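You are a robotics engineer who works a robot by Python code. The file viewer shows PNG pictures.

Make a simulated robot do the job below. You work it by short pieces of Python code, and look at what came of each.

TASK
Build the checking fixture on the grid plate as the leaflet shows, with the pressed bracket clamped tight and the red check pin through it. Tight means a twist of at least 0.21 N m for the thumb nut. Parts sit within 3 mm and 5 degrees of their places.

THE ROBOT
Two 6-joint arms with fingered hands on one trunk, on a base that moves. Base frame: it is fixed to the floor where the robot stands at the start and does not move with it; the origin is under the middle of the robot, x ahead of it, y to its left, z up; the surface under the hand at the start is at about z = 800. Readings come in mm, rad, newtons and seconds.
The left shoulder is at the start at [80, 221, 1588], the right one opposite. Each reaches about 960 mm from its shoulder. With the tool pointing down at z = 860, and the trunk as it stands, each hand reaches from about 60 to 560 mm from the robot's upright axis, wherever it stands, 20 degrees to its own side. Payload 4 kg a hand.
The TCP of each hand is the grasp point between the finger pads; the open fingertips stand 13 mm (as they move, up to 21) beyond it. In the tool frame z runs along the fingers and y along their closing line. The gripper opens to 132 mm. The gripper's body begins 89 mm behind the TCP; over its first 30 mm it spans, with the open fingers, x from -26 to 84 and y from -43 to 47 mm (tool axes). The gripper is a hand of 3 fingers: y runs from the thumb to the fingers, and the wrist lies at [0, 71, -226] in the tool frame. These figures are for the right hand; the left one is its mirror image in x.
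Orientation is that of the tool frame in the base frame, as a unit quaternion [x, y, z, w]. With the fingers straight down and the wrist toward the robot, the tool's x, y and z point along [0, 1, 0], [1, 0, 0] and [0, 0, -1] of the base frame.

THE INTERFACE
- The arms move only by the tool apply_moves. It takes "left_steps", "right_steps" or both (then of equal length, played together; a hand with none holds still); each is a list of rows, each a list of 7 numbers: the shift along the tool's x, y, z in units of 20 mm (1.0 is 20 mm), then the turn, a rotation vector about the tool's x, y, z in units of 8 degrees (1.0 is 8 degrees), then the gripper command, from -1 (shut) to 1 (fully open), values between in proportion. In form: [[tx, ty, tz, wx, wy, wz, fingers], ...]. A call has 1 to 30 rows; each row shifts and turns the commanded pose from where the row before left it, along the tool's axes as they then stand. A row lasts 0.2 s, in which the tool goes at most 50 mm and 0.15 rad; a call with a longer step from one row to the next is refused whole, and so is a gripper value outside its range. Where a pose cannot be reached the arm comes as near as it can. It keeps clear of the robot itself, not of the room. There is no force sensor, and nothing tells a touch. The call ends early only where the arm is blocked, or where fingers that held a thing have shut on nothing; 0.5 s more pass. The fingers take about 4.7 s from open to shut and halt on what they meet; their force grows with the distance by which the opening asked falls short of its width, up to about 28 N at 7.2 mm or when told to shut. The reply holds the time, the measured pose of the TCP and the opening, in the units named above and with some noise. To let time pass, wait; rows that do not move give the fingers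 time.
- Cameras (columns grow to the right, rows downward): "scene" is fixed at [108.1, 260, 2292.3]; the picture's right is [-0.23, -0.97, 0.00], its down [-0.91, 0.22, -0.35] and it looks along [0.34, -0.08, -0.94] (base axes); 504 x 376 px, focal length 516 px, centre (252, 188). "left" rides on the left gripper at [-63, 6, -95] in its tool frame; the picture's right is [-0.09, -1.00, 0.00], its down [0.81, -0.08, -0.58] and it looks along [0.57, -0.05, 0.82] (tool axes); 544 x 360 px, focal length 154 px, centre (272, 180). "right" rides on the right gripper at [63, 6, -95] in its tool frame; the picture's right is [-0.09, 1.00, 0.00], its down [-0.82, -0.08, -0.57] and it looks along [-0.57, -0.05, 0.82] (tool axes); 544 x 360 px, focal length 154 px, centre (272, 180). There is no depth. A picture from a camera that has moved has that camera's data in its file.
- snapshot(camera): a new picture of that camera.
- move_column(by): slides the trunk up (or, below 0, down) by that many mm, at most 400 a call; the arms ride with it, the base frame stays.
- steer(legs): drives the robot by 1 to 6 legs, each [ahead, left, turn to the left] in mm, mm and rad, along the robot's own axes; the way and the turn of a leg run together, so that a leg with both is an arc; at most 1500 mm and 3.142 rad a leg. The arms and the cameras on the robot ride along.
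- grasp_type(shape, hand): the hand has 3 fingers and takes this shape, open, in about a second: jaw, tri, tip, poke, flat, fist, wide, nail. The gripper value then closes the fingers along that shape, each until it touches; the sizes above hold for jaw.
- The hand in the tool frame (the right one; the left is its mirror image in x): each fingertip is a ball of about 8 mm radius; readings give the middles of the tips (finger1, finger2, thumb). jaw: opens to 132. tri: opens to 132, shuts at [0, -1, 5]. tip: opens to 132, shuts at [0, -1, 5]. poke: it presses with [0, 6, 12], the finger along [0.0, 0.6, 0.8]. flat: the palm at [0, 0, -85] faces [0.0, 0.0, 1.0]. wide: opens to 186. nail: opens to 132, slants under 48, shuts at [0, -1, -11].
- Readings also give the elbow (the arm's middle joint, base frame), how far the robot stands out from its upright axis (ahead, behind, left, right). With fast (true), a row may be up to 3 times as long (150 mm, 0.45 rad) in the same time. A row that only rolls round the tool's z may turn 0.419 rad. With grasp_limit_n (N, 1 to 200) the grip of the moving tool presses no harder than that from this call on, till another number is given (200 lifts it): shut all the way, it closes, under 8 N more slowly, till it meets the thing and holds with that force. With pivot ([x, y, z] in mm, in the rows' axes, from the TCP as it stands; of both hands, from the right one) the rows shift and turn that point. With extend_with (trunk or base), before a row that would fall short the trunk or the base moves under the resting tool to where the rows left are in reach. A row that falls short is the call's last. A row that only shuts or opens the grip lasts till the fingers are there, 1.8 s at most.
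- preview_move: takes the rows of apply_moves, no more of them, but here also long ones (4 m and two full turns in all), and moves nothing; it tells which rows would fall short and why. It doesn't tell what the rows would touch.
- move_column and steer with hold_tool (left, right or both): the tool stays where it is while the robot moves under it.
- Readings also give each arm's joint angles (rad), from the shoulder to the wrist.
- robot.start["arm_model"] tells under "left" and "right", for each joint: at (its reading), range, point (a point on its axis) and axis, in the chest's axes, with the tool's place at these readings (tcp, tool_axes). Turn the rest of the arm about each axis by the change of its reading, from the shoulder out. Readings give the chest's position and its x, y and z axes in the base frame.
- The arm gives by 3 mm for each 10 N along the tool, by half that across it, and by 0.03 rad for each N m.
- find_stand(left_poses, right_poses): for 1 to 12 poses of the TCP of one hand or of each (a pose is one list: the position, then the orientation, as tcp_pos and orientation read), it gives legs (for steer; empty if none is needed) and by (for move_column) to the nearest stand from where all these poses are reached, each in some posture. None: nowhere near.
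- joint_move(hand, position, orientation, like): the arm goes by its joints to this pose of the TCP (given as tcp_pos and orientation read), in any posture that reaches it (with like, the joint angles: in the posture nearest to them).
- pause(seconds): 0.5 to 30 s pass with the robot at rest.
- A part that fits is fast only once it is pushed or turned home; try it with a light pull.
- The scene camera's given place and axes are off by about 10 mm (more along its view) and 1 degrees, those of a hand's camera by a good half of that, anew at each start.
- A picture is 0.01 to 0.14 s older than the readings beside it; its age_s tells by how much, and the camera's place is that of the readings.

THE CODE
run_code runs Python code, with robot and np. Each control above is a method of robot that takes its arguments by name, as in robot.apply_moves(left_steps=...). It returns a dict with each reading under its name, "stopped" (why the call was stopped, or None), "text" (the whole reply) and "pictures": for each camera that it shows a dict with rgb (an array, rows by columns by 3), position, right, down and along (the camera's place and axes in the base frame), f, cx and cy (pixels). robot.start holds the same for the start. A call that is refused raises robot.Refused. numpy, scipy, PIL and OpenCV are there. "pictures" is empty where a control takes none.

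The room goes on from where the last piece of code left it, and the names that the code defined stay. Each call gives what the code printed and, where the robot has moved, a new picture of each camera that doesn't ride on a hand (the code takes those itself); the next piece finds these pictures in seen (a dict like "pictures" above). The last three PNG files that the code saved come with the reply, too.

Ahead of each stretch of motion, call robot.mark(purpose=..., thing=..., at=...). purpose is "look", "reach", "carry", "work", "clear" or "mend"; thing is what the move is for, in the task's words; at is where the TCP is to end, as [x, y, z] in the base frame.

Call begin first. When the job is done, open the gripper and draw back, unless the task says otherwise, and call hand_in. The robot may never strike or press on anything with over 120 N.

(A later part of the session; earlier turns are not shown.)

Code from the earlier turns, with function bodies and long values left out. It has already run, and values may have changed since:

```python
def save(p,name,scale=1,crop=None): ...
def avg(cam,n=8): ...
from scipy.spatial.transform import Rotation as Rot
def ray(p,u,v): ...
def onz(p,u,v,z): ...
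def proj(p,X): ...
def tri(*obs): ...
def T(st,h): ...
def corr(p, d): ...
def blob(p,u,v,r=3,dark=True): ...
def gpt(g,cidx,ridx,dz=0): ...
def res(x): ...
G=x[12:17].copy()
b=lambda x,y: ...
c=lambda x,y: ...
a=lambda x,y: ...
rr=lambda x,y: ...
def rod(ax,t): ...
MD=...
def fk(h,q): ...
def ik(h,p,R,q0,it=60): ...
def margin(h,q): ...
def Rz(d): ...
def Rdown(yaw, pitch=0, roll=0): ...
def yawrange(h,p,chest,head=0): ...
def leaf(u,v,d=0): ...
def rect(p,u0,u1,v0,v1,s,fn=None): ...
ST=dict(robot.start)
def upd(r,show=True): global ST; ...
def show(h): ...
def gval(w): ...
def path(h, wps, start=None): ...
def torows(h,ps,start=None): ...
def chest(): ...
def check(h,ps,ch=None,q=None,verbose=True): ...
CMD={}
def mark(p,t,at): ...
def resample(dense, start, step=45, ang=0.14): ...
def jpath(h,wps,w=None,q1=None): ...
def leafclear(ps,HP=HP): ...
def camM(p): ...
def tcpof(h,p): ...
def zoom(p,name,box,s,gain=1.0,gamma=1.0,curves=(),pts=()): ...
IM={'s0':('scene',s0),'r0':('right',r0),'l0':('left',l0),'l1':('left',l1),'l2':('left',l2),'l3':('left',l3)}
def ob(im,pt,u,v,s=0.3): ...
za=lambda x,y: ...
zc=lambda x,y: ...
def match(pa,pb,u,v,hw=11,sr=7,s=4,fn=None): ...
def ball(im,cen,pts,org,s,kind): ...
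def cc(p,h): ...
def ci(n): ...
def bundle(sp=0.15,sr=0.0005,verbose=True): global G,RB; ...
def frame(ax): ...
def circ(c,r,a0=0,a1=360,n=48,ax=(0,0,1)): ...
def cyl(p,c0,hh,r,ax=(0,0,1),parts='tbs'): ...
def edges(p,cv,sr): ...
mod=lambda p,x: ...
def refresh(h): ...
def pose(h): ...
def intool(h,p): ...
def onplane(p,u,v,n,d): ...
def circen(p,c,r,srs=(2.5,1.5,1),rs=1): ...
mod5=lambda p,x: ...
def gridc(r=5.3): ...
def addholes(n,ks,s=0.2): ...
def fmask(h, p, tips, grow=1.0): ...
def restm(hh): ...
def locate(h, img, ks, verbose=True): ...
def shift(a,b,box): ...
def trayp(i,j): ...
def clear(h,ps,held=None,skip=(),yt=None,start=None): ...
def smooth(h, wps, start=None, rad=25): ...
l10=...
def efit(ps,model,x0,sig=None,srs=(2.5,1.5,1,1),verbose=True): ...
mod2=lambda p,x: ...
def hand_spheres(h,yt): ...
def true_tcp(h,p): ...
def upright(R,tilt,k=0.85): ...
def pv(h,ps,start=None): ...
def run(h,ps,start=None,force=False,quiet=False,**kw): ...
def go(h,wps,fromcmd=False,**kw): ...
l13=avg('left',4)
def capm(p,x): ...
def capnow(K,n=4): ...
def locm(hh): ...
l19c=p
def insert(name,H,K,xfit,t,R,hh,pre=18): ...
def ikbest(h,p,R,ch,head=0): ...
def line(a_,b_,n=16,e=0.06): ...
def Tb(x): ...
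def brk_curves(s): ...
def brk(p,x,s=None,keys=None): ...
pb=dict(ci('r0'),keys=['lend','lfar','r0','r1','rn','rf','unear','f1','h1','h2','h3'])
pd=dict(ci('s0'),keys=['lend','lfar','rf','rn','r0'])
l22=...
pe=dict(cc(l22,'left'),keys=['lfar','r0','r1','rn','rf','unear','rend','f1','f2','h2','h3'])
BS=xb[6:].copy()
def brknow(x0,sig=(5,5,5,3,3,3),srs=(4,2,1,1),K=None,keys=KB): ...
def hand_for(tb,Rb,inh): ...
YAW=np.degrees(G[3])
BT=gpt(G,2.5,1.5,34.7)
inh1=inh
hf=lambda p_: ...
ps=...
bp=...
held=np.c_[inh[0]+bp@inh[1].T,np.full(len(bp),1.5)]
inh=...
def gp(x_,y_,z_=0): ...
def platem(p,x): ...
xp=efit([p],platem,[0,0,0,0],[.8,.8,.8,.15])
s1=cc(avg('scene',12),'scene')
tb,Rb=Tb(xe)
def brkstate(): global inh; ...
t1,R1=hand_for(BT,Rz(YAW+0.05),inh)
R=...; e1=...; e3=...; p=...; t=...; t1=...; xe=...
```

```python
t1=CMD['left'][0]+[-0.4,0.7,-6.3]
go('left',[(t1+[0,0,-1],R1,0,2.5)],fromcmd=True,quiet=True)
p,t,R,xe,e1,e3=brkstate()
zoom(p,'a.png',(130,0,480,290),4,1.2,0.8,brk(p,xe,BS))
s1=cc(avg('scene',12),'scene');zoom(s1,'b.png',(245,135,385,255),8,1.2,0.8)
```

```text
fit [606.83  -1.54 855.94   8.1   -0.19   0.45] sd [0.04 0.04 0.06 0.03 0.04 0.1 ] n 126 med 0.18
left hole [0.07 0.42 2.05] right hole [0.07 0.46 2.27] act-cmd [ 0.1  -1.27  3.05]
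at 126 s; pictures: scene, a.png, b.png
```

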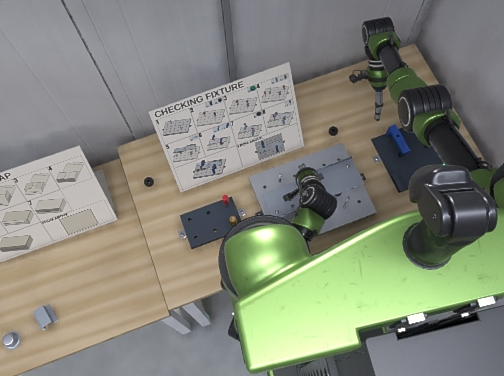

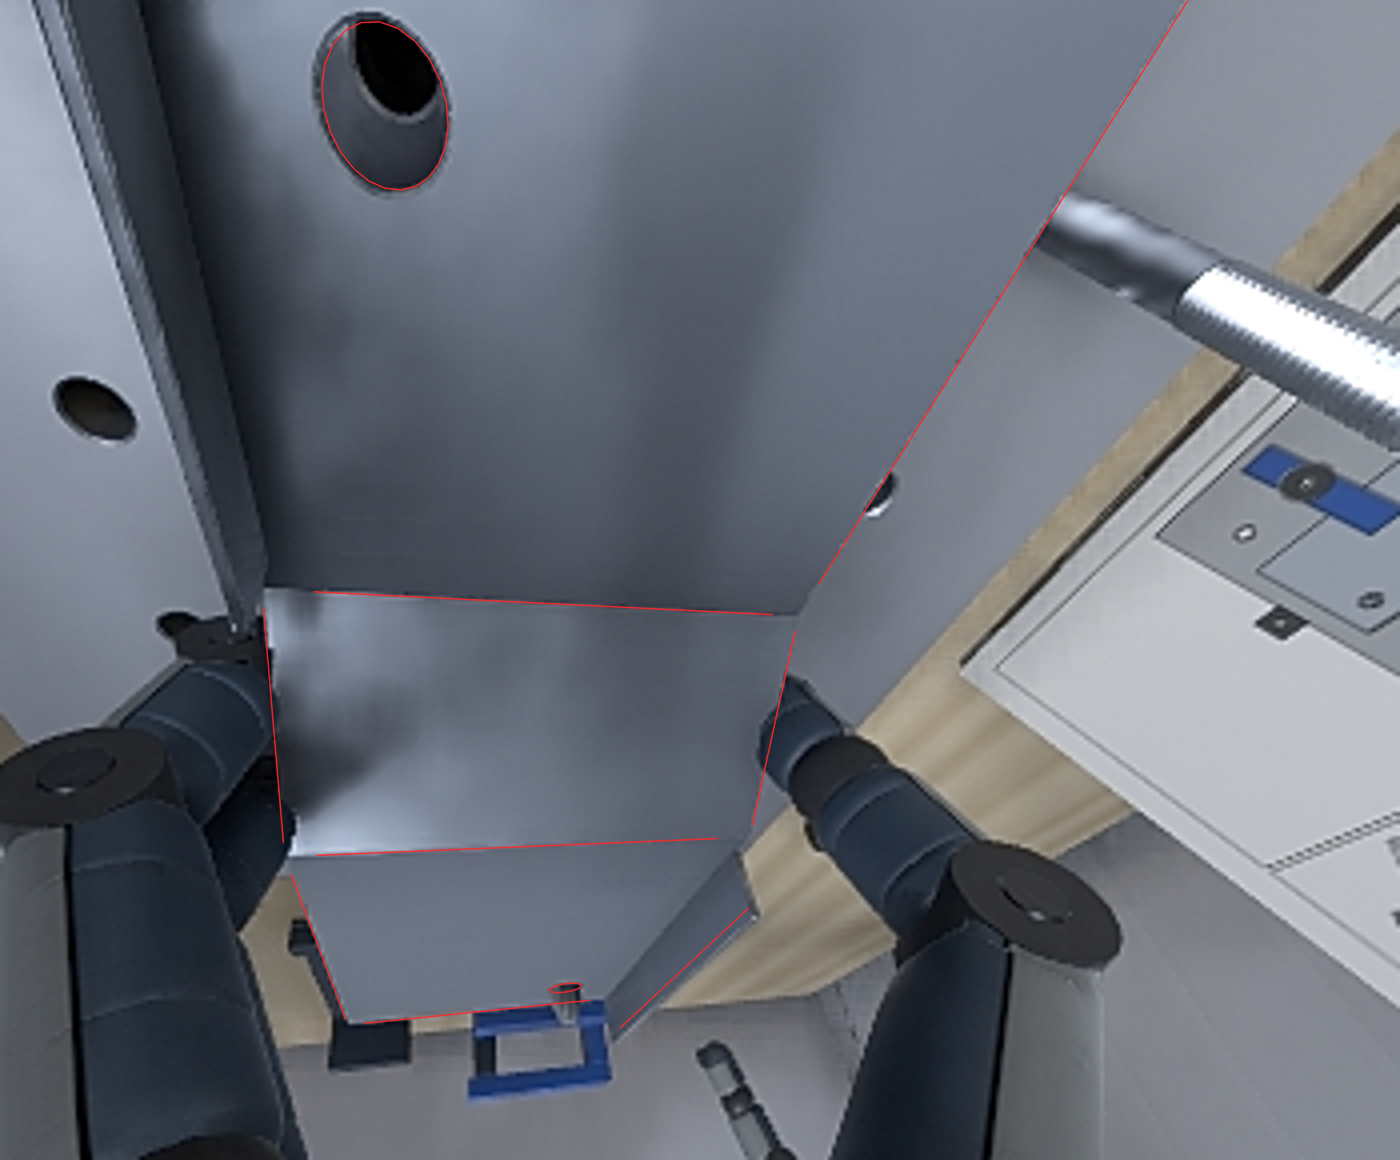

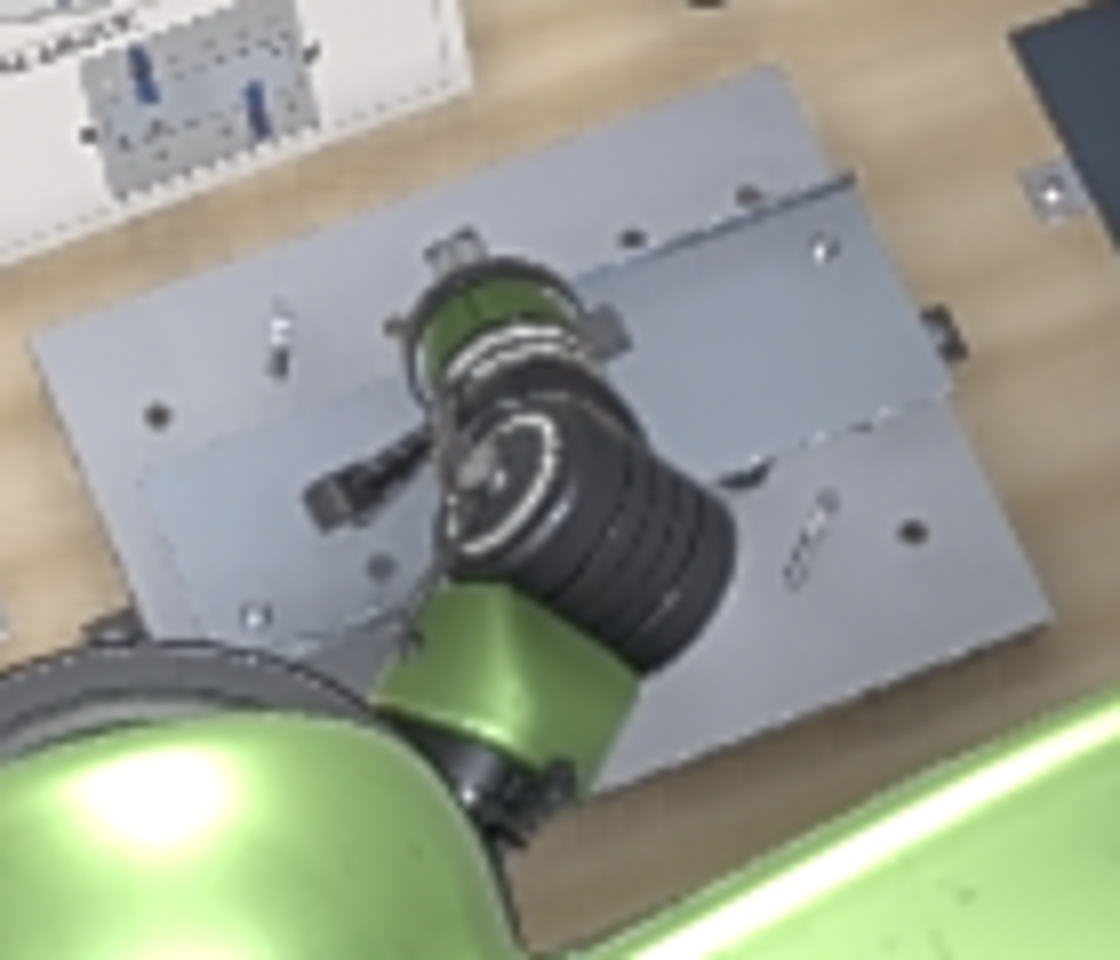

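```python
mark('work','pressed bracket',t1)
go('left',[(t1+[0,0,-4],R1,0,3)],fromcmd=True,quiet=True)
p,t,R,xe,e1,e3=brkstate()
mark('clear','pressed bracket',t1+[0,0,70])
go('left',[(t1+[0,0,0],R1,0,5),(None,None,112)],fromcmd=True,quiet=True)
print(ST['left_width'])
p,t,R,xe,e1,e3=brkstate();stL=(t,R)
def strap_curves(s):
    Ln,Lh,hw,th,rh,hh,ht=s
    return dict(hole=circ([0,0,0],rh,n=28),L=line([-Ln,hw,0],[Lh,hw,0],24),R=line([-Ln,-hw,0],[Lh,-hw,0],24),nose=line([-Ln,-hw,0],[-Ln,hw,0],10),heel=line([Lh,-hw,0],[Lh,hw,0],10),Lb=line([-Ln,hw,-th],[Lh-ht,hw,-th],14),Rb=line([-Ln,-hw,-th],[Lh-ht,-hw,-th],14),nb=line([-Ln,-hw,-th],[-Ln,hw,-th],8),Lv=line([Lh,hw,0],[Lh,hw,-hh],10),Rv=line([Lh,-hw,0],[Lh,-hw,-hh],10),Lf=line([Lh,hw,-hh],[Lh-ht,hw,-hh],6),fi=line([Lh-ht,hw,-hh],[Lh-ht,-hw*.3,-hh],6))
def strap(p,x,s=None,keys=None):
    t,R=Tb(x);cv=strap_curves(x[6:] if s is None else s);return [t+cv[k]@R.T for k in (keys or p.get('keys') or cv)]
pe['position']=cc(l22,'left')['position']+[-.45,.8,1.3]
k1=['hole','L','R','nose','heel','Lb','nb','Lv','Lf','fi']
xs1=efit([dict(pe,keys=k1),dict(pb,keys=['hole','R','nose','heel','Lb','Lv']),dict(pd,keys=['R','heel'])],strap,[723.3,-310,849.5,8.3,0,0,62,40,13,10,4.5,46,12],[5,5,5,2,.1,.1,5,5,3,4,1,5,5],srs=(5,3,1.5,1))
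xs2=efit([dict(pe,keys=['nose','heel','nb','Lv','Lf','fi']),dict(pb,keys=['hole','R','nose','heel','Lb','Lv']),dict(ci('l6'),keys=['R','nose','L'])],strap,np.r_[736.4,-399,xs1[2]+24,8.3,0,0,xs1[6:11],xs1[11]+24,xs1[12]],[5,5,5,2,.1,.1,.3,.3,.2,.2,.2,3,.3],srs=(4,2,1))
zoom(pe,'a.png',(300,85,490,230),7.5,1.3,0.7,strap({},xs1,keys=k1)+strap({},xs2,keys=k1));zoom(pb,'b.png',(255,110,345,205),9,1,0.8,strap({},xs1,keys=k1)+strap({},xs2,keys=k1))
```

```text
fit [608.28  -2.1  855.05   7.92  -1.85   1.94] sd [0.11 0.19 0.63 0.18 0.08 1.09] n 32 med 0.17
left hole [ 0.85  1.49 -3.07] right hole [0.27 2.02 3.07] act-cmd [ 0.25 -0.56  2.26]
113.1
fit [607.98  -2.09 857.93   7.68  -1.76  -0.39] sd [0.05 0.04 0.07 0.04 0.04 0.12] n 124 med 0.26
left hole [ 0.96  0.37 -1.33] right hole [-1.08  0.6   6.48] act-cmd [ 0.04 -1.65  0.83]
fit [ 722.23 -309.14  852.28    8.24   -0.09    0.02   59.58   40.04   12.02   11.85    4.26   47.2    13.51] sd [0.14 0.06 0.11 0.09 0.09 0.09 0.13 0.14 0.04 0.17 0.06 0.51 0.54] n 269 med 0.13
fit [ 735.26 -397.71  876.62    7.7    -0.08    0.08   59.97   39.83   11.78   11.86    3.99   71.46   13.54] sd [0.16 0.13 0.07 0.24 0.09 0.07 0.17 0.19 0.11 0.15 0.12 0.34 0.26] n 199 med 0.14
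at 129 s; pictures: scene, a.png, b.png
```

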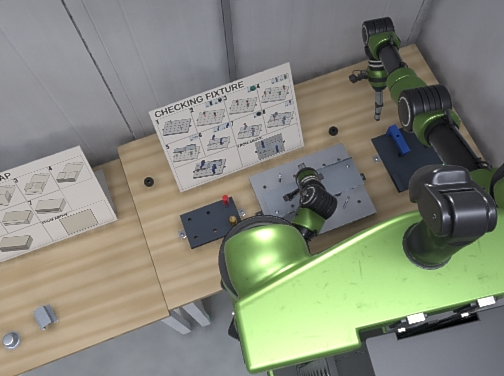

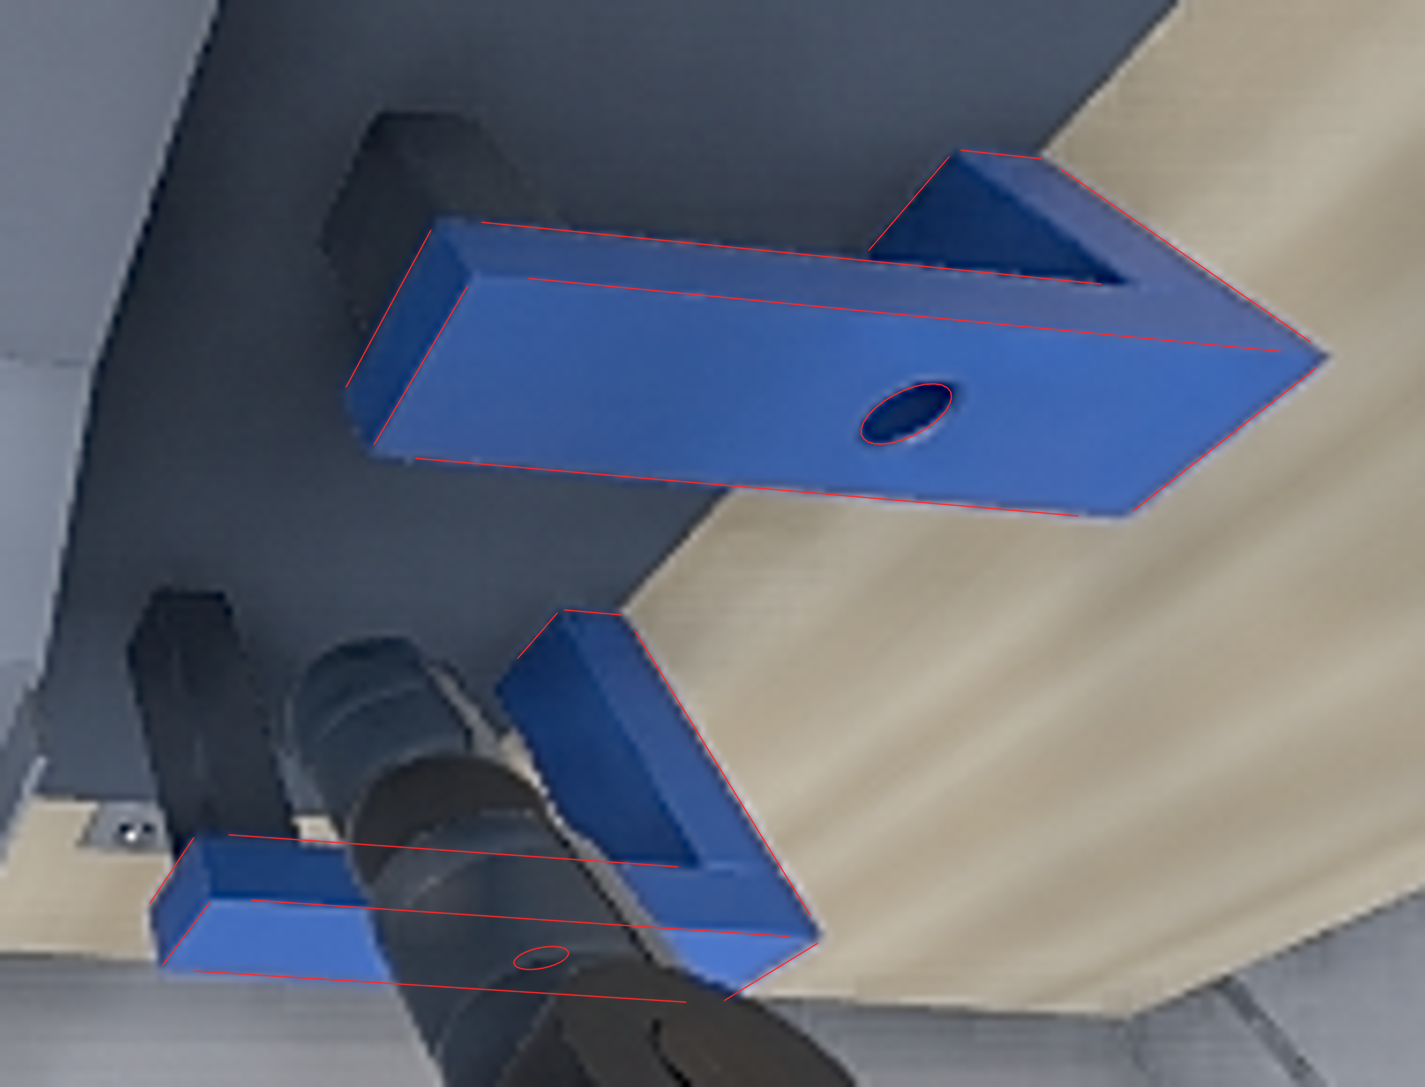

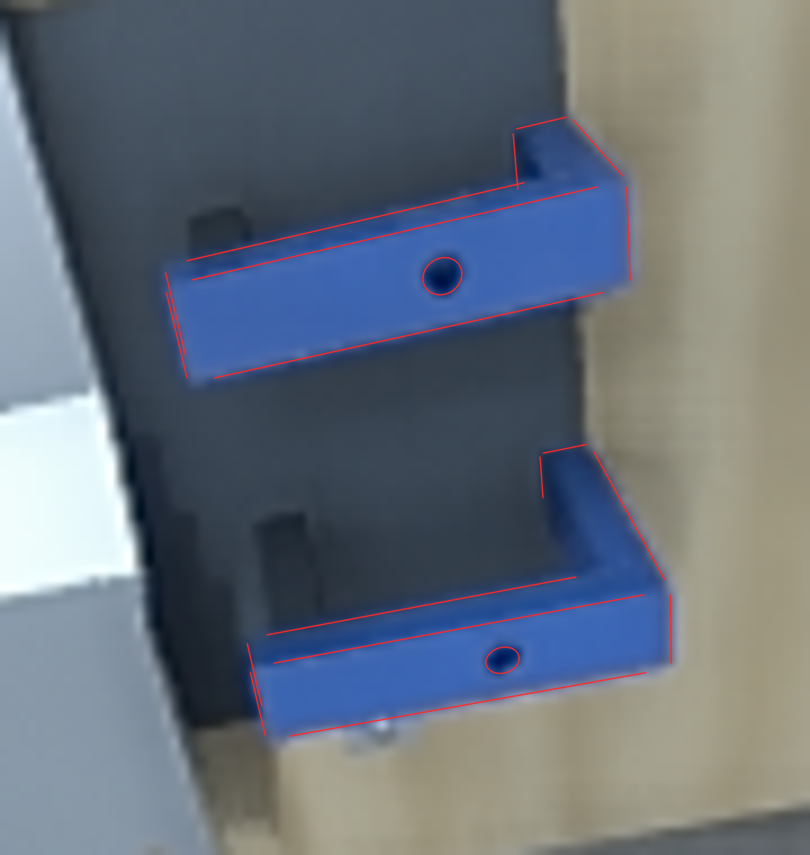

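```python
p,t,R,xe,inh=brknow(np.r_[BT+[0,0,1],YAW,0,0],srs=(3,1.5,1))
p,t,R,xe,e1,e3=brkstate()
zoom(p,'a.png',(100,0,480,290),4,1.2,0.8,brk(p,xe,BS));zoom(p,'c.png',(200,195,330,275),11,1.2,0.8)
s1=cc(avg('scene',12),'scene');zoom(s1,'b.png',(245,135,385,255),8,1.2,0.8)
```

```text
fit [607.71  -1.66 857.79   8.32  -0.09  -0.09] sd [0.04 0.04 0.05 0.03 0.03 0.1 ] n 133 med 0.18
fit [607.71  -1.67 857.8    8.32  -0.08  -0.09] sd [0.04 0.04 0.05 0.03 0.03 0.1 ] n 130 med 0.17
left hole [-0.65  0.37  2.36] right hole [0.27 0.75 2.6 ] act-cmd [ 0.07 -1.65  0.87]
at 129 s; pictures: a.png, c.png, b.png
```

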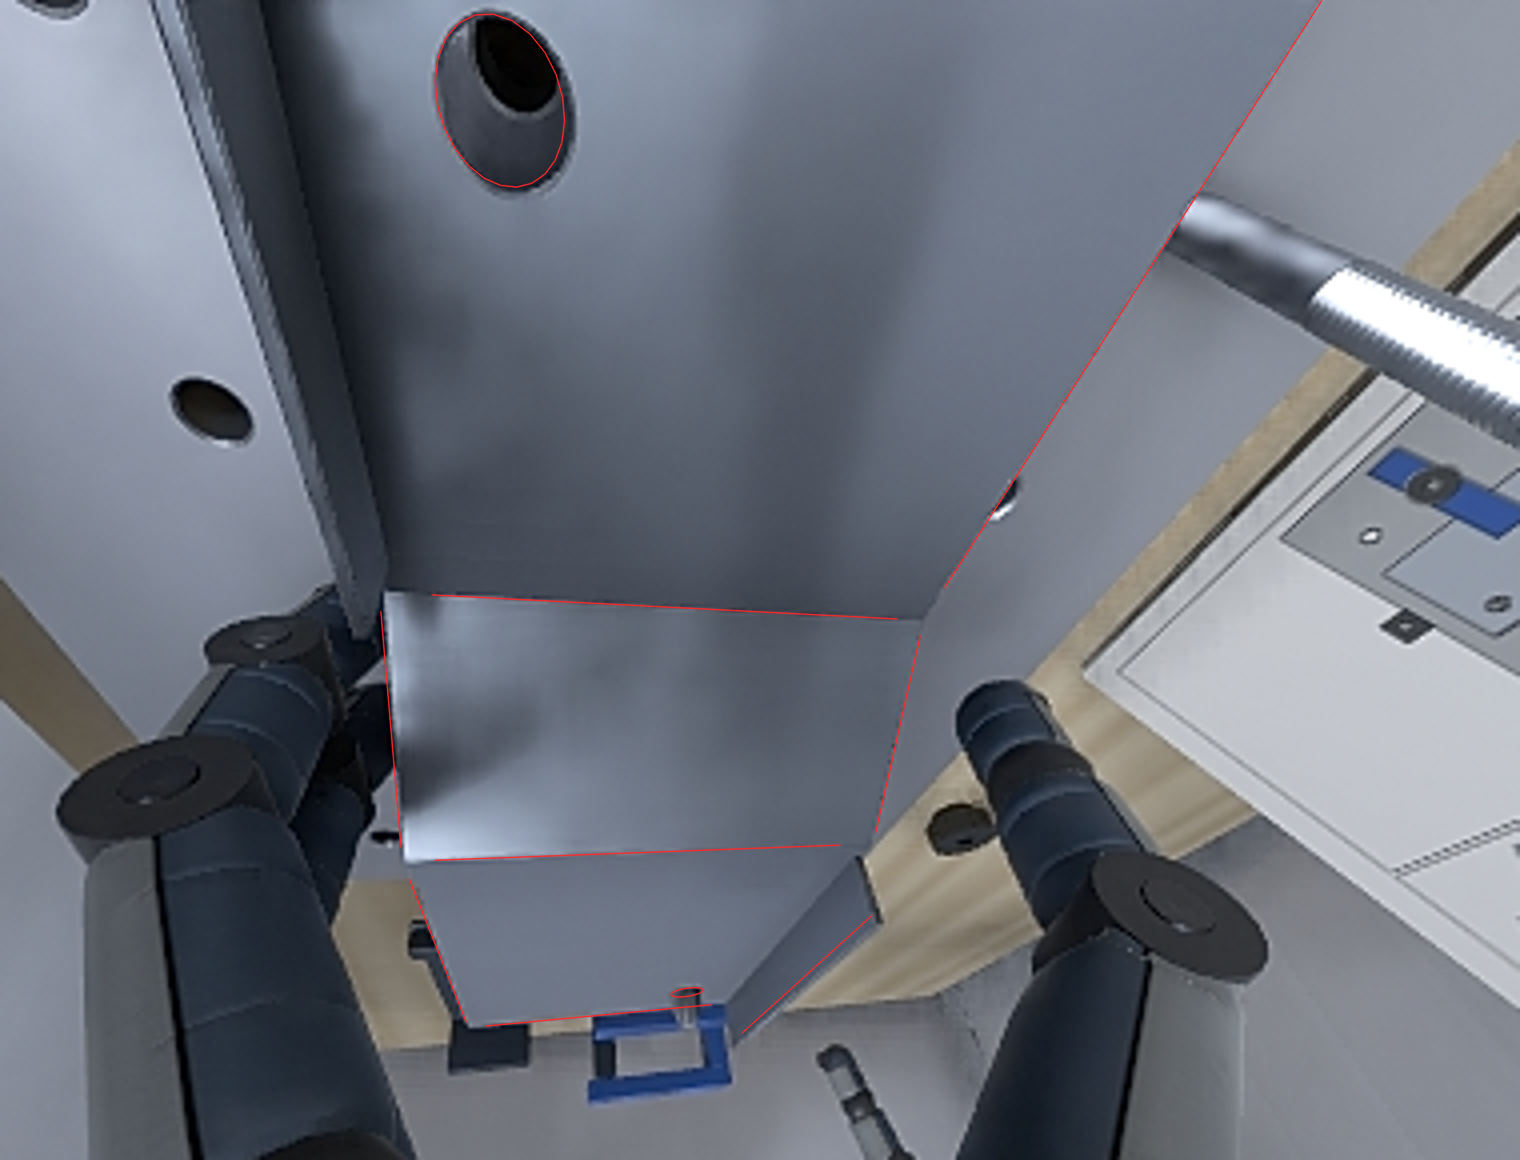

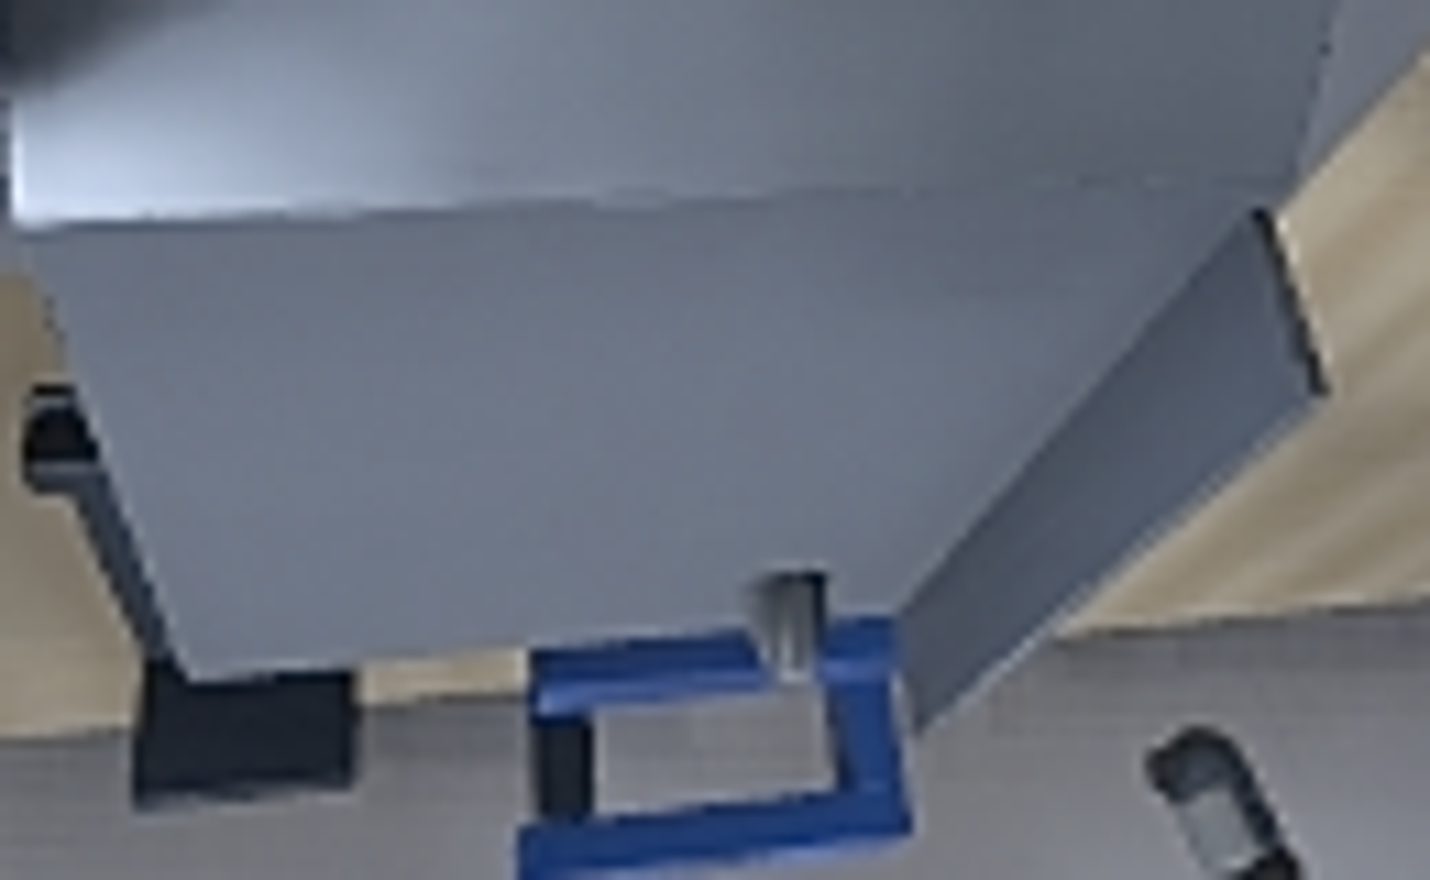

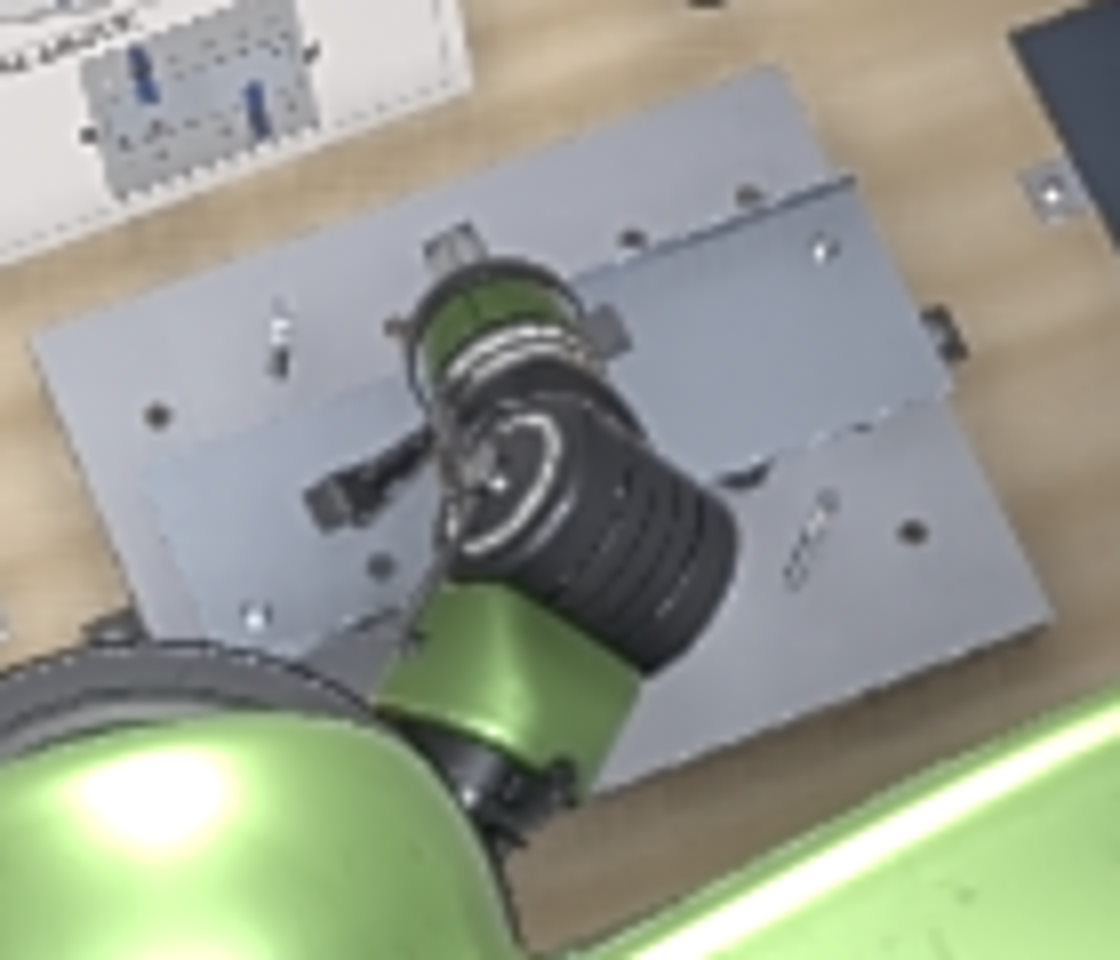

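```python
def yr(h,p,ch,head=0,m=0.03,step=5):
    out=[]
    for sgn in (-1,1):
        q=np.array([0,0.2,1.4,0,-1.5,0.])
        sh=ch+Rz(head)@MD[h]['pt'][0];az=int(round(np.degrees(np.arctan2(p[1]-sh[1],p[0]-sh[0]))/5)*5)
        for y in range(az,az+sgn*179,sgn*step):
            q,n=ik(h,Rz(-head)@(np.array(p)-ch),Rz(-head)@Rdown(y),q,25)
            if n<1e-3 and margin(h,q)>m: out.append(y)
    segs=[]
    for y in sorted(set(out)):
        if segs and y-segs[-1][1]==step: segs[-1][1]=y
        else: segs.append([y,y])
    return segs
for zc_,dx in ((1487,0),(1540,0),(1587,0),(1587,-60)):
    ch=np.array([202+dx,0,zc_]);print(zc_,dx)
    for h in ('left','right'):
        print('  ',h,'s1',yr(h,gpt(G,1,0,78),ch),yr(h,gpt(G,1,0,62),ch),'s2',yr(h,gpt(G,4,3,102),ch),yr(h,gpt(G,4,3,86),ch),'nut',yr(h,[768,481.5,815] if h=='left' else [804,-129,815],ch))
```

```text
1487 0
   left s1 [[-190, -90], [50, 150]] [[-190, -85], [50, 150]] s2 [[-220, -125], [30, 120]] [[-220, -125], [25, 120]] nut [[-60, -60], [115, 115]]
   right s1 [[-135, -20], [95, 210]] [[-135, -15], [90, 210]] s2 [[-145, -55], [110, 200]] [[-145, -55], [105, 200]] nut [[-160, -60], [80, 180]]
1540 0
   left s1 [[-190, -75], [35, 150]] [[-190, -65], [30, 150]] s2 [[-220, -115], [15, 120]] [[-220, -110], [10, 120]] nut [[-145, -100], [155, 155]]
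   right s1 [[-135, 210]] [[-135, 210]] s2 [[-145, -45], [100, 200]] [[-145, -40], [95, 200]] nut []
1587 0
   left s1 [[-190, -45], [5, 155]] [[-190, 155]] s2 [[-220, -95], [0, 125]] [[-220, -85], [-10, 125]] nut []
   right s1 [[-135, -5], [85, 210]] [[-135, -25], [100, 210]] s2 [[-145, -30], [85, 200]] [[-145, -25], [80, 200]] nut [[-165, -150], [170, 175]]
1587 -60
   left s1 [[-190, 155]] [[-45, -45], [10, 155]] s2 [[-215, -75], [-10, 130]] [[-215, 130]] nut []
   right s1 [[125, 125]] [[-140, -70], [135, 205]] s2 [[-150, -30], [75, 195]] [[-150, -25], [70, 195]] nut []
at 129 s; pictures: none, as the robot has not moved
```

```python
t,R=stL
Rg=Rdown(-100);Pg=np.r_[768,481.5,815]-1.5*Rg[:,1]-0.8*Rg[:,0]
ps=smooth('left',[(t+[-6,6,55],R,112,18),([600,100,955],Rdown(-150,0,5),50,40),([630,340,945],Rdown(-115),50,45),([700,465,900],Rg,50,42),(Pg+[-6,0,50],Rg,50,35),(Pg+[0,0,24],Rg,50,16)],stL)
if clear('left',ps,start=stL)>5:
    mark('reach','thumb nut',Pg);run('left',ps,stL)
    l24=avg('left',4);p=cc(l24,'left');x_=efit([p,cc(l13,'left'),cc(l10,'left')],mod5,[768,481.5,12,15,803.5],[5,5,3,1,3]);zoom(p,'a.png',(0,0,544,360),2.5,1.2,0.7,mod5(p,x_));zoom(p,'b.png',(245,135,300,190),14,1.8,0.6,mod5(p,x_))
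zoom(cc(l13,'left'),'c.png',(40,285,100,325),14,1.8,0.6)
```

```text
clear {'leaflet': 19.3}
check left 19 rows margin 0.31 err 0.0001 maxdq 0.17 [ 0.39  0.38  1.21 -0.61 -1.24 -2.03]
left t 133.7 p [767.02 482.82 838.79] yaw -100.1 z [0.001, 0.002, -1.0] w 49.4 tips [[-12.0, 32.0, 4.8], [11.8, 33.6, 4.3], [-0.7, -35.1, 3.6]] q [0.384, 0.361, 0.0, 1.25, -0.611, -1.253, -2.04]
   err [-0.45 -0.29 -0.21] [ 0.09 -0.08 -0.09]
fit [764.58 480.63  10.34  15.07 806.61] sd [0.1  0.04 0.16 0.04 0.16] n 270 med 0.22
at 134 s; pictures: scene, a.png, b.png, c.png
```

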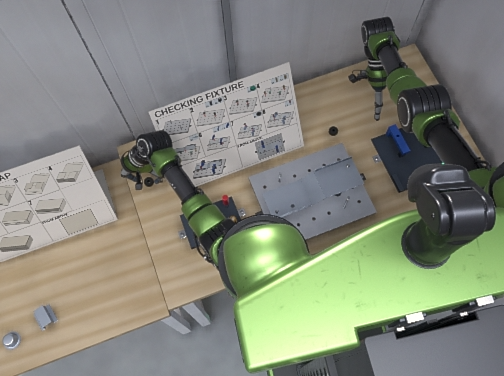

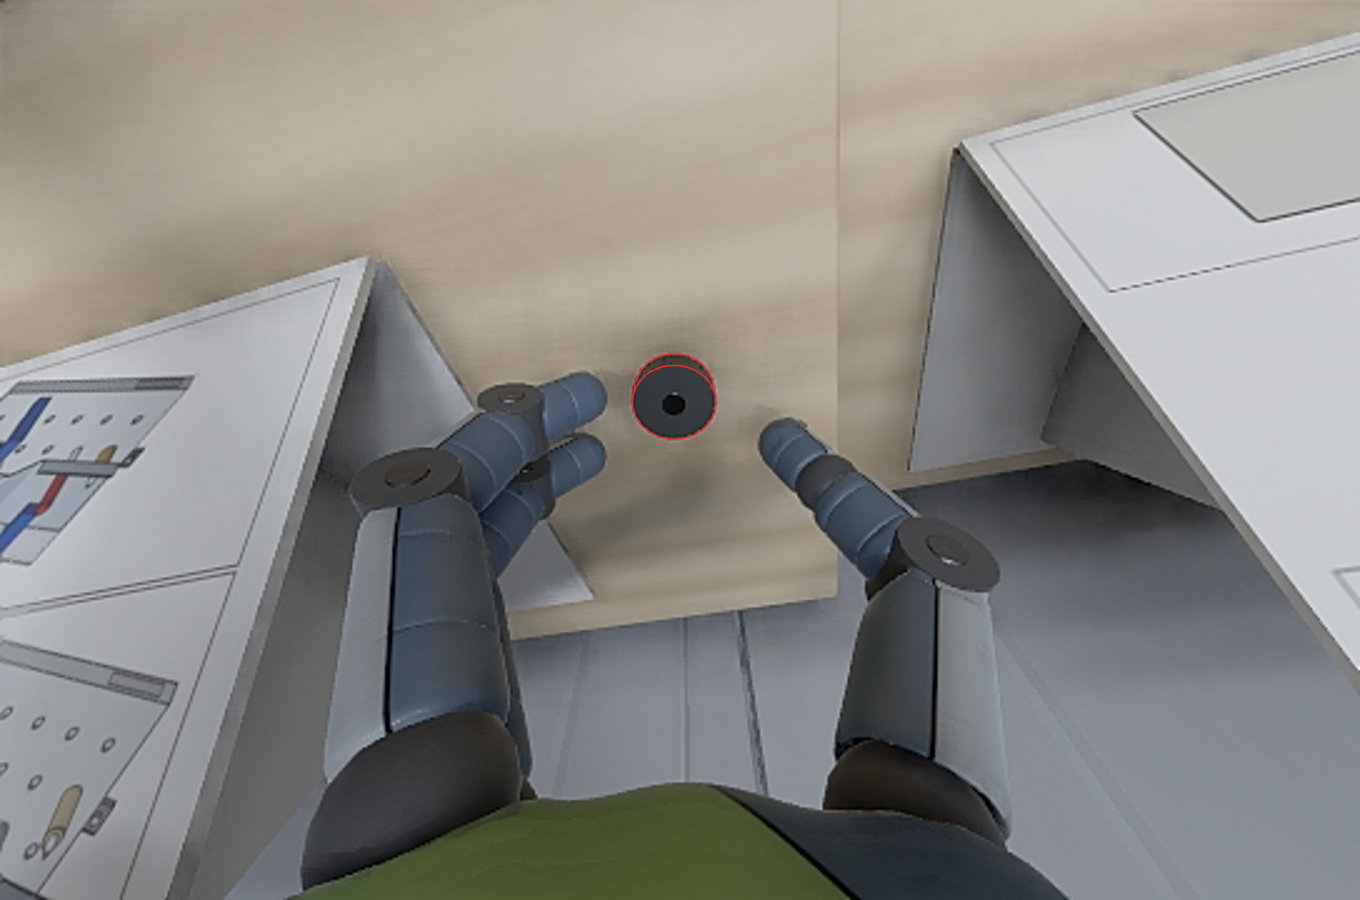

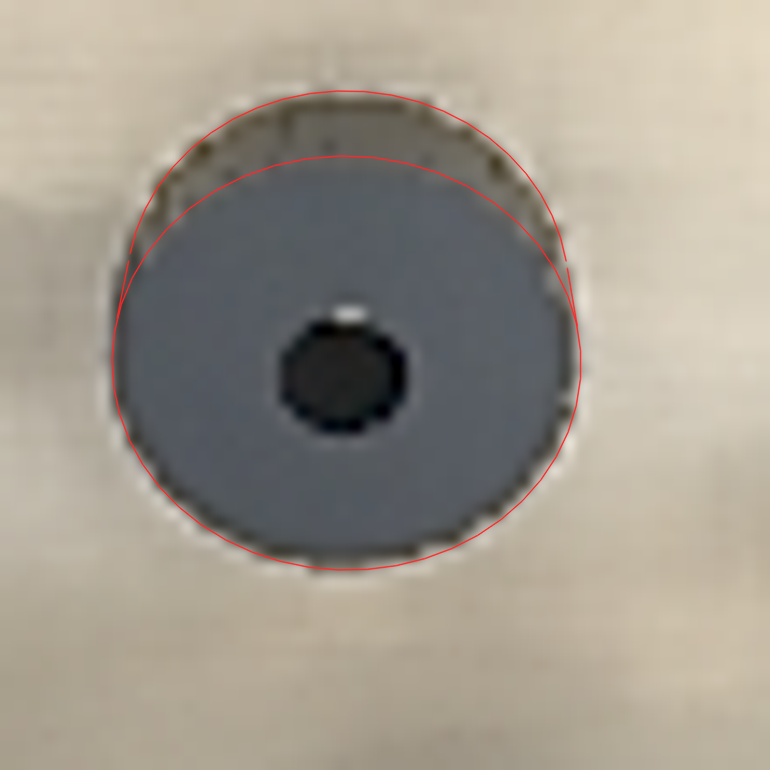

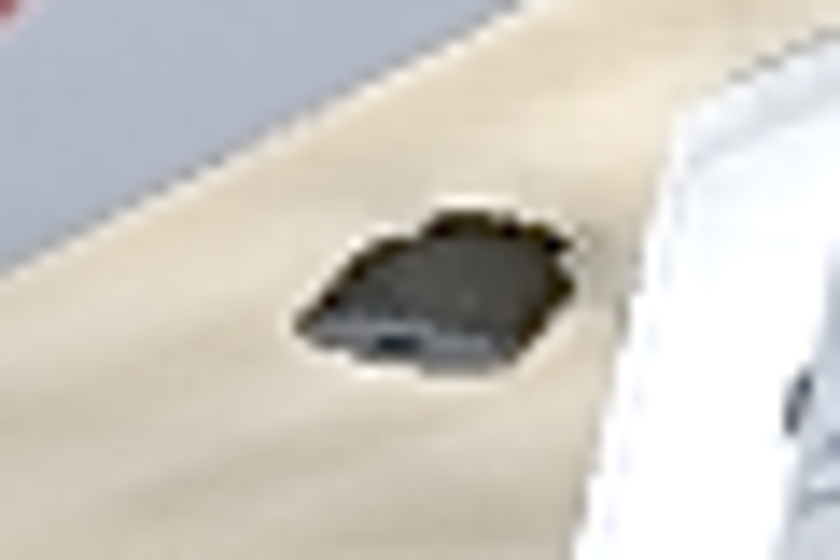

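```python
def nutm(p,x):
    # x[:3]: centre of the top face
    ax=np.array([x[3]/57.3,x[4]/57.3,1]);ax/=np.linalg.norm(ax)
    return cyl(p,x[:3]-ax*10.3,10.3,x[5],ax,'tb')
x_=efit([p],nutm,[764.6,480.6,816.6,0,0,15],[5,5,.5,.1,.1,.3]);RN=x_[5]
Pg=np.r_[x_[:2],815.2]-1.5*Rg[:,1]-0.9*Rg[:,0]
r=go('left',[(Pg,Rg,46,9),(None,None,0)],grasp_limit_n=15)
l25=avg('left',4);p=cc(l25,'left');p['mask']=fmask('left',l25,ST['left_fingertips']);t,R=pose('left')
xn=efit([p],nutm,x_,[5,5,1,3,3,.05]);tnL=R.T@(xn[:3]-t);print(tnL)
zoom(p,'a.png',(225,130,320,210),9,1.6,0.6,nutm(p,xn))
if np.hypot(*xn[3:5])<6 and ST['left_width']>20:
    mark('carry','thumb nut',[660,430,850])
    run('left',smooth('left',[(Pg+[0,0,25],Rg,0,9),([660,440,850],Rdown(-110),0,30)],CMD['left']),CMD['left'])
    l26=avg('left',4);p=cc(l26,'left');p['mask']=fmask('left',l26,ST['left_fingertips']);t,R=pose('left')
    xn=efit([p],nutm,np.r_[t+R@tnL,0,0,RN],[5,5,1,3,3,.05]);tnL=R.T@(xn[:3]-t);print(tnL)
    zoom(p,'b.png',(0,0,544,360),2.5,1.2,0.7,nutm(p,xn))
```

```text
fit [764.75 480.4  816.51  -0.01  -0.    15.04] sd [0.27 0.06 0.49 0.1  0.1  0.07] n 71 med 0.14
check left 4 rows margin 0.78 err 0.0000 maxdq 0.05 [ 0.39  0.37  1.15 -0.63 -1.19 -1.99]
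left t 136.3 p [764.93 481.44 815.3 ] yaw -100.0 z [0.002, -0.0, -1.0] w 23.5 tips [[-11.5, 17.9, 5.7], [11.8, 20.4, 4.8], [-0.5, -19.6, 2.6]] q [0.384, 0.36, 0.0, 1.182, -0.625, -1.196, -1.997]
   err [ 0.8  -0.59  0.1 ] [-0.   -0.09 -0.02]
fit [766.36 479.94 817.    -0.62  -1.61  15.06] sd [0.27 0.12 0.42 0.77 1.02 0.05] n 51 med 0.10
[ 1.68  1.23 -1.7 ]
check left 7 rows margin 0.71 err 0.0000 maxdq 0.13 [ 0.41  0.02  1.72 -0.51 -1.26 -2.29]
left t 138.5 p [660.41 439.4  850.85] yaw -110.1 z [-0.0, -0.004, -1.0] w 22.7 tips [[-11.5, 17.9, 5.7], [12.0, 18.8, 4.2], [-0.5, -19.6, 2.6]] q [0.405, 0.016, 0.0, 1.735, -0.51, -1.272, -2.29]
   err [ 0.41 -0.6   0.85] [-0.25  0.01 -0.07]
fit [661.75 437.79 852.93   1.5   -1.43  15.05] sd [0.27 0.13 0.43 0.68 0.81 0.05] n 51 med 0.11
[ 1.82  1.05 -2.07]
at 138 s; pictures: scene, a.png, b.png
```

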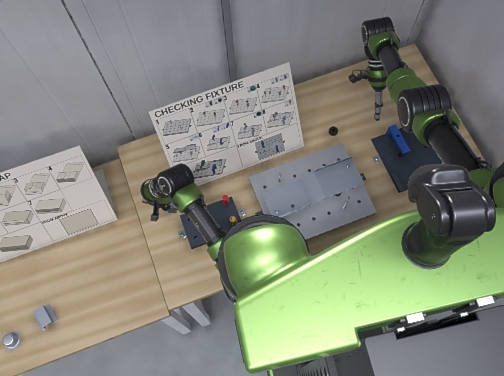

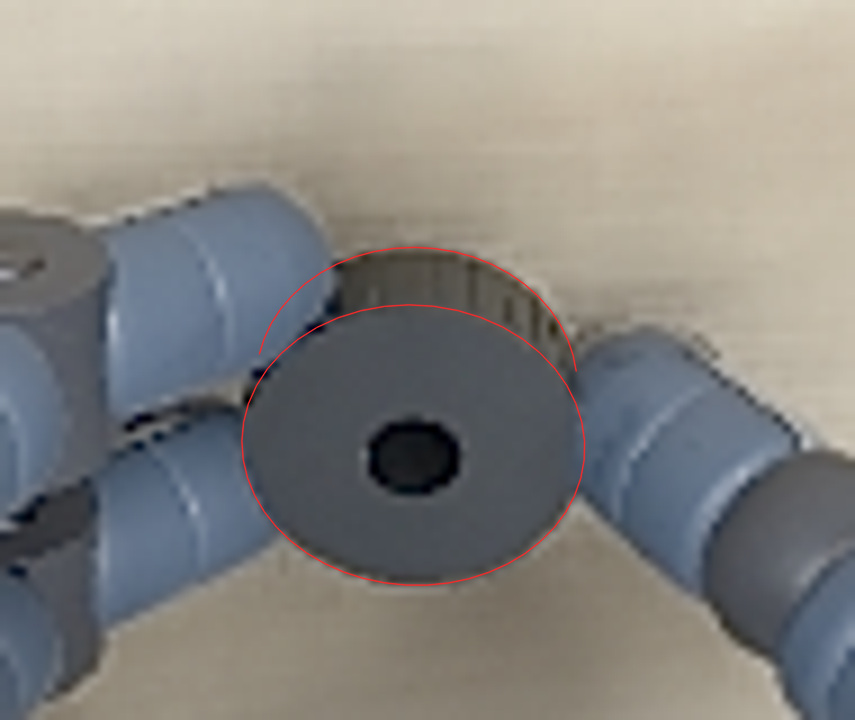

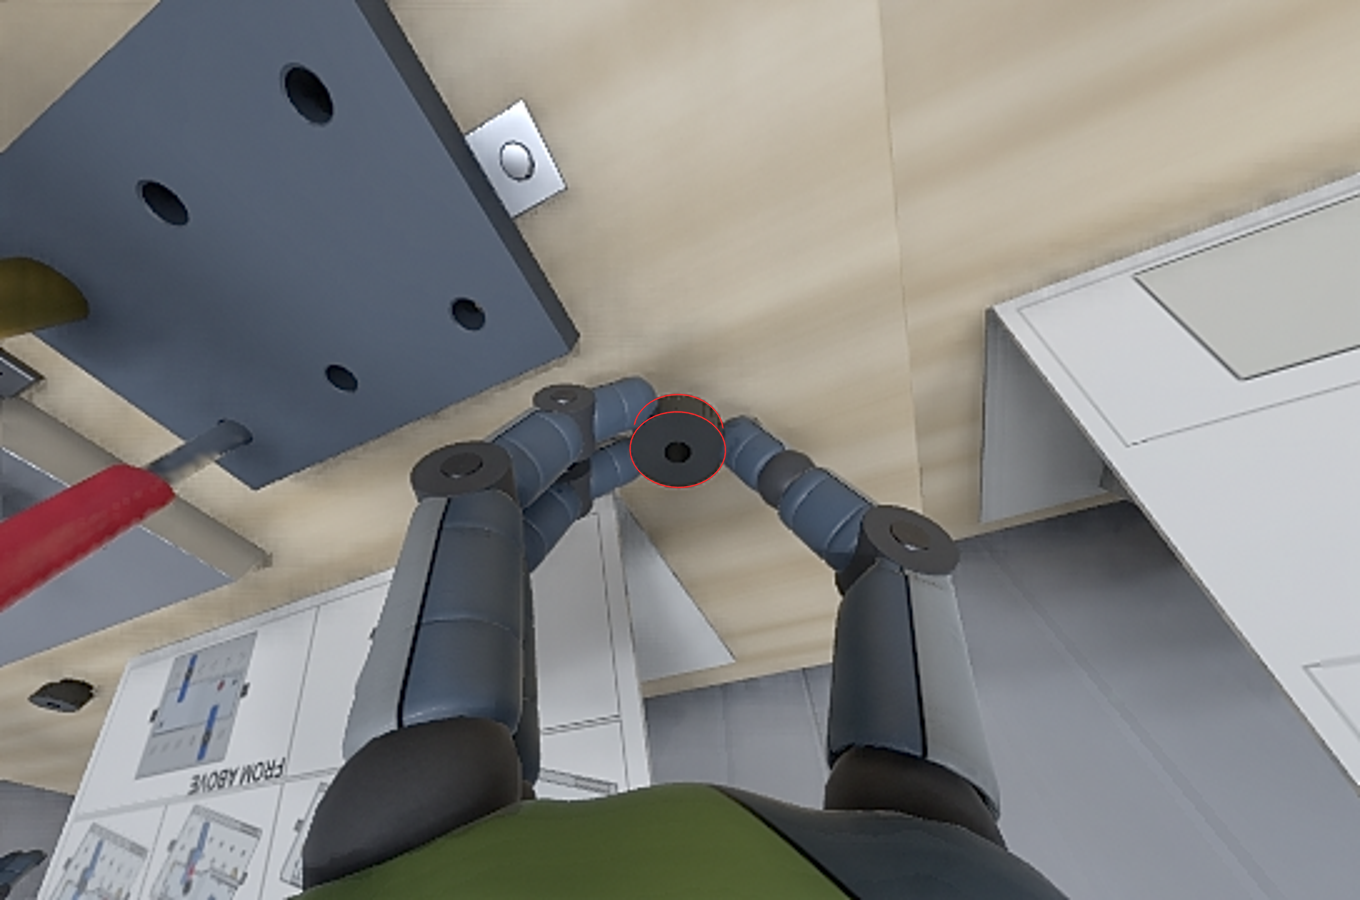

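```python
SP={'st1':(724,-309,850),'st1hi':(724,-309,912),'mid':(700,-130,912),'s1hi':(672,82,912),'s1':(672,82,866),'st2':(740,-397,874),'st2hi':(740,-397,930),'s2hi':(540,-88,932),'s2':(540,-88,890)}
for zc_ in (1510,1530,1545):
    for yw in (-82,98):
        print(zc_,yw,{k:(round(float(m),2),round(float(q_[1]),2)) if q_ is not None else None for k,p_ in SP.items() for m,q_ in [ikbest('right',p_,Rdown(yw),np.array([202,0,zc_]))]})
    print('nutR',[(yw,round(float(ikbest('right',[804,-129,815],Rdown(yw),np.array([202,0,zc_]))[0]),2)) for yw in (-120,-90,90,120,150)],yr('right',gpt(G,1,0,82),np.array([202,0,zc_])),yr('right',gpt(G,1,0,62),np.array([202,0,zc_])))
```

```text
1510 -82 {'st1': (0.26, 0.31), 'st1hi': (0.1, 0.28), 'mid': (0.31, 0.14), 's1hi': (0.63, 0.23), 's1': (0.74, 0.25), 'st2': (0.19, 0.46), 'st2hi': (0.03, 0.42), 's2hi': (0.37, -0.27), 's2': (0.46, -0.27)}
1510 98 {'st1': (0.63, 0.17), 'st1hi': (0.48, 0.15), 'mid': (0.22, 0.17), 's1hi': (0.08, 0.45), 's1': (0.22, 0.49), 'st2': (0.71, 0.24), 'st2hi': (0.58, 0.22), 's2hi': None, 's2': (0.05, -0.15)}
nutR [(-120, 0.85), (-90, 0.58), (90, -9.0), (120, 0.69), (150, 0.9)] [[-135, -15], [90, 210]] [[-135, 0], [75, 210]]
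1530 -82 {'st1': (0.32, 0.33), 'st1hi': (0.15, 0.28), 'mid': (0.35, 0.14), 's1hi': (0.68, 0.24), 's1': (0.79, 0.26), 'st2': (0.25, 0.48), 'st2hi': (0.09, 0.43), 's2hi': (0.41, -0.27), 's2': (0.51, -0.27)}
1530 98 {'st1': (0.68, 0.18), 'st1hi': (0.53, 0.15), 'mid': (0.27, 0.17), 's1hi': (0.14, 0.46), 's1': (0.29, 0.52), 'st2': (0.76, 0.25), 'st2hi': (0.62, 0.23), 's2hi': (0.0, -0.15), 's2': (0.1, -0.15)}
nutR [(-120, 0.72), (-90, 0.28), (90, -9.0), (120, 0.51), (150, 0.78)] [[-135, 0], [75, 210]] [[-135, 210]]
1545 -82 {'st1': (0.37, 0.35), 'st1hi': (0.19, 0.29), 'mid': (0.39, 0.14), 's1hi': (0.72, 0.24), 's1': (0.83, 0.28), 'st2': (0.31, 0.51), 'st2hi': (0.13, 0.44), 's2hi': (0.45, -0.27), 's2': (0.54, -0.26)}
1545 98 {'st1': (0.71, 0.2), 'st1hi': (0.56, 0.16), 'mid': (0.3, 0.17), 's1hi': (0.18, 0.47), 's1': (0.35, 0.55), 'st2': (0.8, 0.26), 'st2hi': (0.66, 0.23), 's2hi': (0.04, -0.15), 's2': (0.14, -0.14)}
nutR [(-120, 0.59), (-90, -9.0), (90, -9.0), (120, -9.0), (150, 0.67)] [[-135, 210]] [[-135, 210]]
at 138 s; pictures: none, as the robot has not moved
```

```python
RS=Rdown(98.25);Pg=np.r_[xs1[:2],xs1[2]-2]+Rz(YAW)@[2,0,0]
mark('reach','short strap clamp',Pg)
r=upd(robot.move_column(by=118));show('right');print(ST['chest position'],ST['left_width'])
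ps=jpath('right',[(Pg+[25,10,95],Rdown(70)),(Pg+[0,0,42],RS)],w=44)
print(np.array([p_ for p_,_,_ in ps]))
run('right',ps)
r2=avg('right',6);IM['r2']=('right',r2);tips2=ST['right_fingertips'];p=cc(r2,'right');zoom(p,'a.png',(0,0,544,360),3,1,0.85,strap({},xs1,keys=k1[:5])+strap({},xs2,keys=k1[:5])+gridc());zoom(p,'b.png',(195,130,355,210),10,1.2,0.7)
```

```text
right t 140.5 p [ 857.03 -253.37 1008.62] yaw 0.1 z [-0.008, -0.003, -1.0] w 132.0 tips [[11.8, 73.6, 5.0], [-12.0, 73.9, 5.3], [-0.2, -75.5, 4.8]] q [0.052, 0.956, 0.0, 0.351, -0.038, -2.007, -0.054]
[203.9, 0.6, 1546.8] 22.7
[[ 856.2  -256.3   999.79]
 [ 852.4  -259.56  989.58]
 [ 845.06 -263.22  980.72]
 [ 834.79 -267.21  973.59]
 [ 821.16 -271.98  967.51]
 [ 805.05 -277.48  962.48]
 [ 787.46 -283.64  958.07]
 [ 769.81 -290.24  953.54]
 [ 753.58 -296.92  947.64]
 [ 740.76 -302.82  938.5 ]
 [ 732.52 -306.89  925.68]
 [ 727.63 -308.82  909.8 ]
 [ 724.21 -308.85  892.28]]
check right 13 rows margin 0.00 err 0.0001 maxdq 0.15 [ 0.04  0.16  1.33 -0.7  -1.39 -1.66]
right t 144.3 p [ 722.08 -309.86  893.81] yaw 98.2 z [0.002, -0.001, -1.0] w 43.7 tips [[12.1, 28.9, 4.9], [-12.1, 28.9, 5.2], [-0.4, -30.6, 3.7]] q [0.044, 0.15, 0.0, 1.353, -0.696, -1.396, -1.667]
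   err [-2.14 -1.01  1.52] [-0.05 -0.1  -0.08]
at 144 s; pictures: scene, a.png, b.png
```

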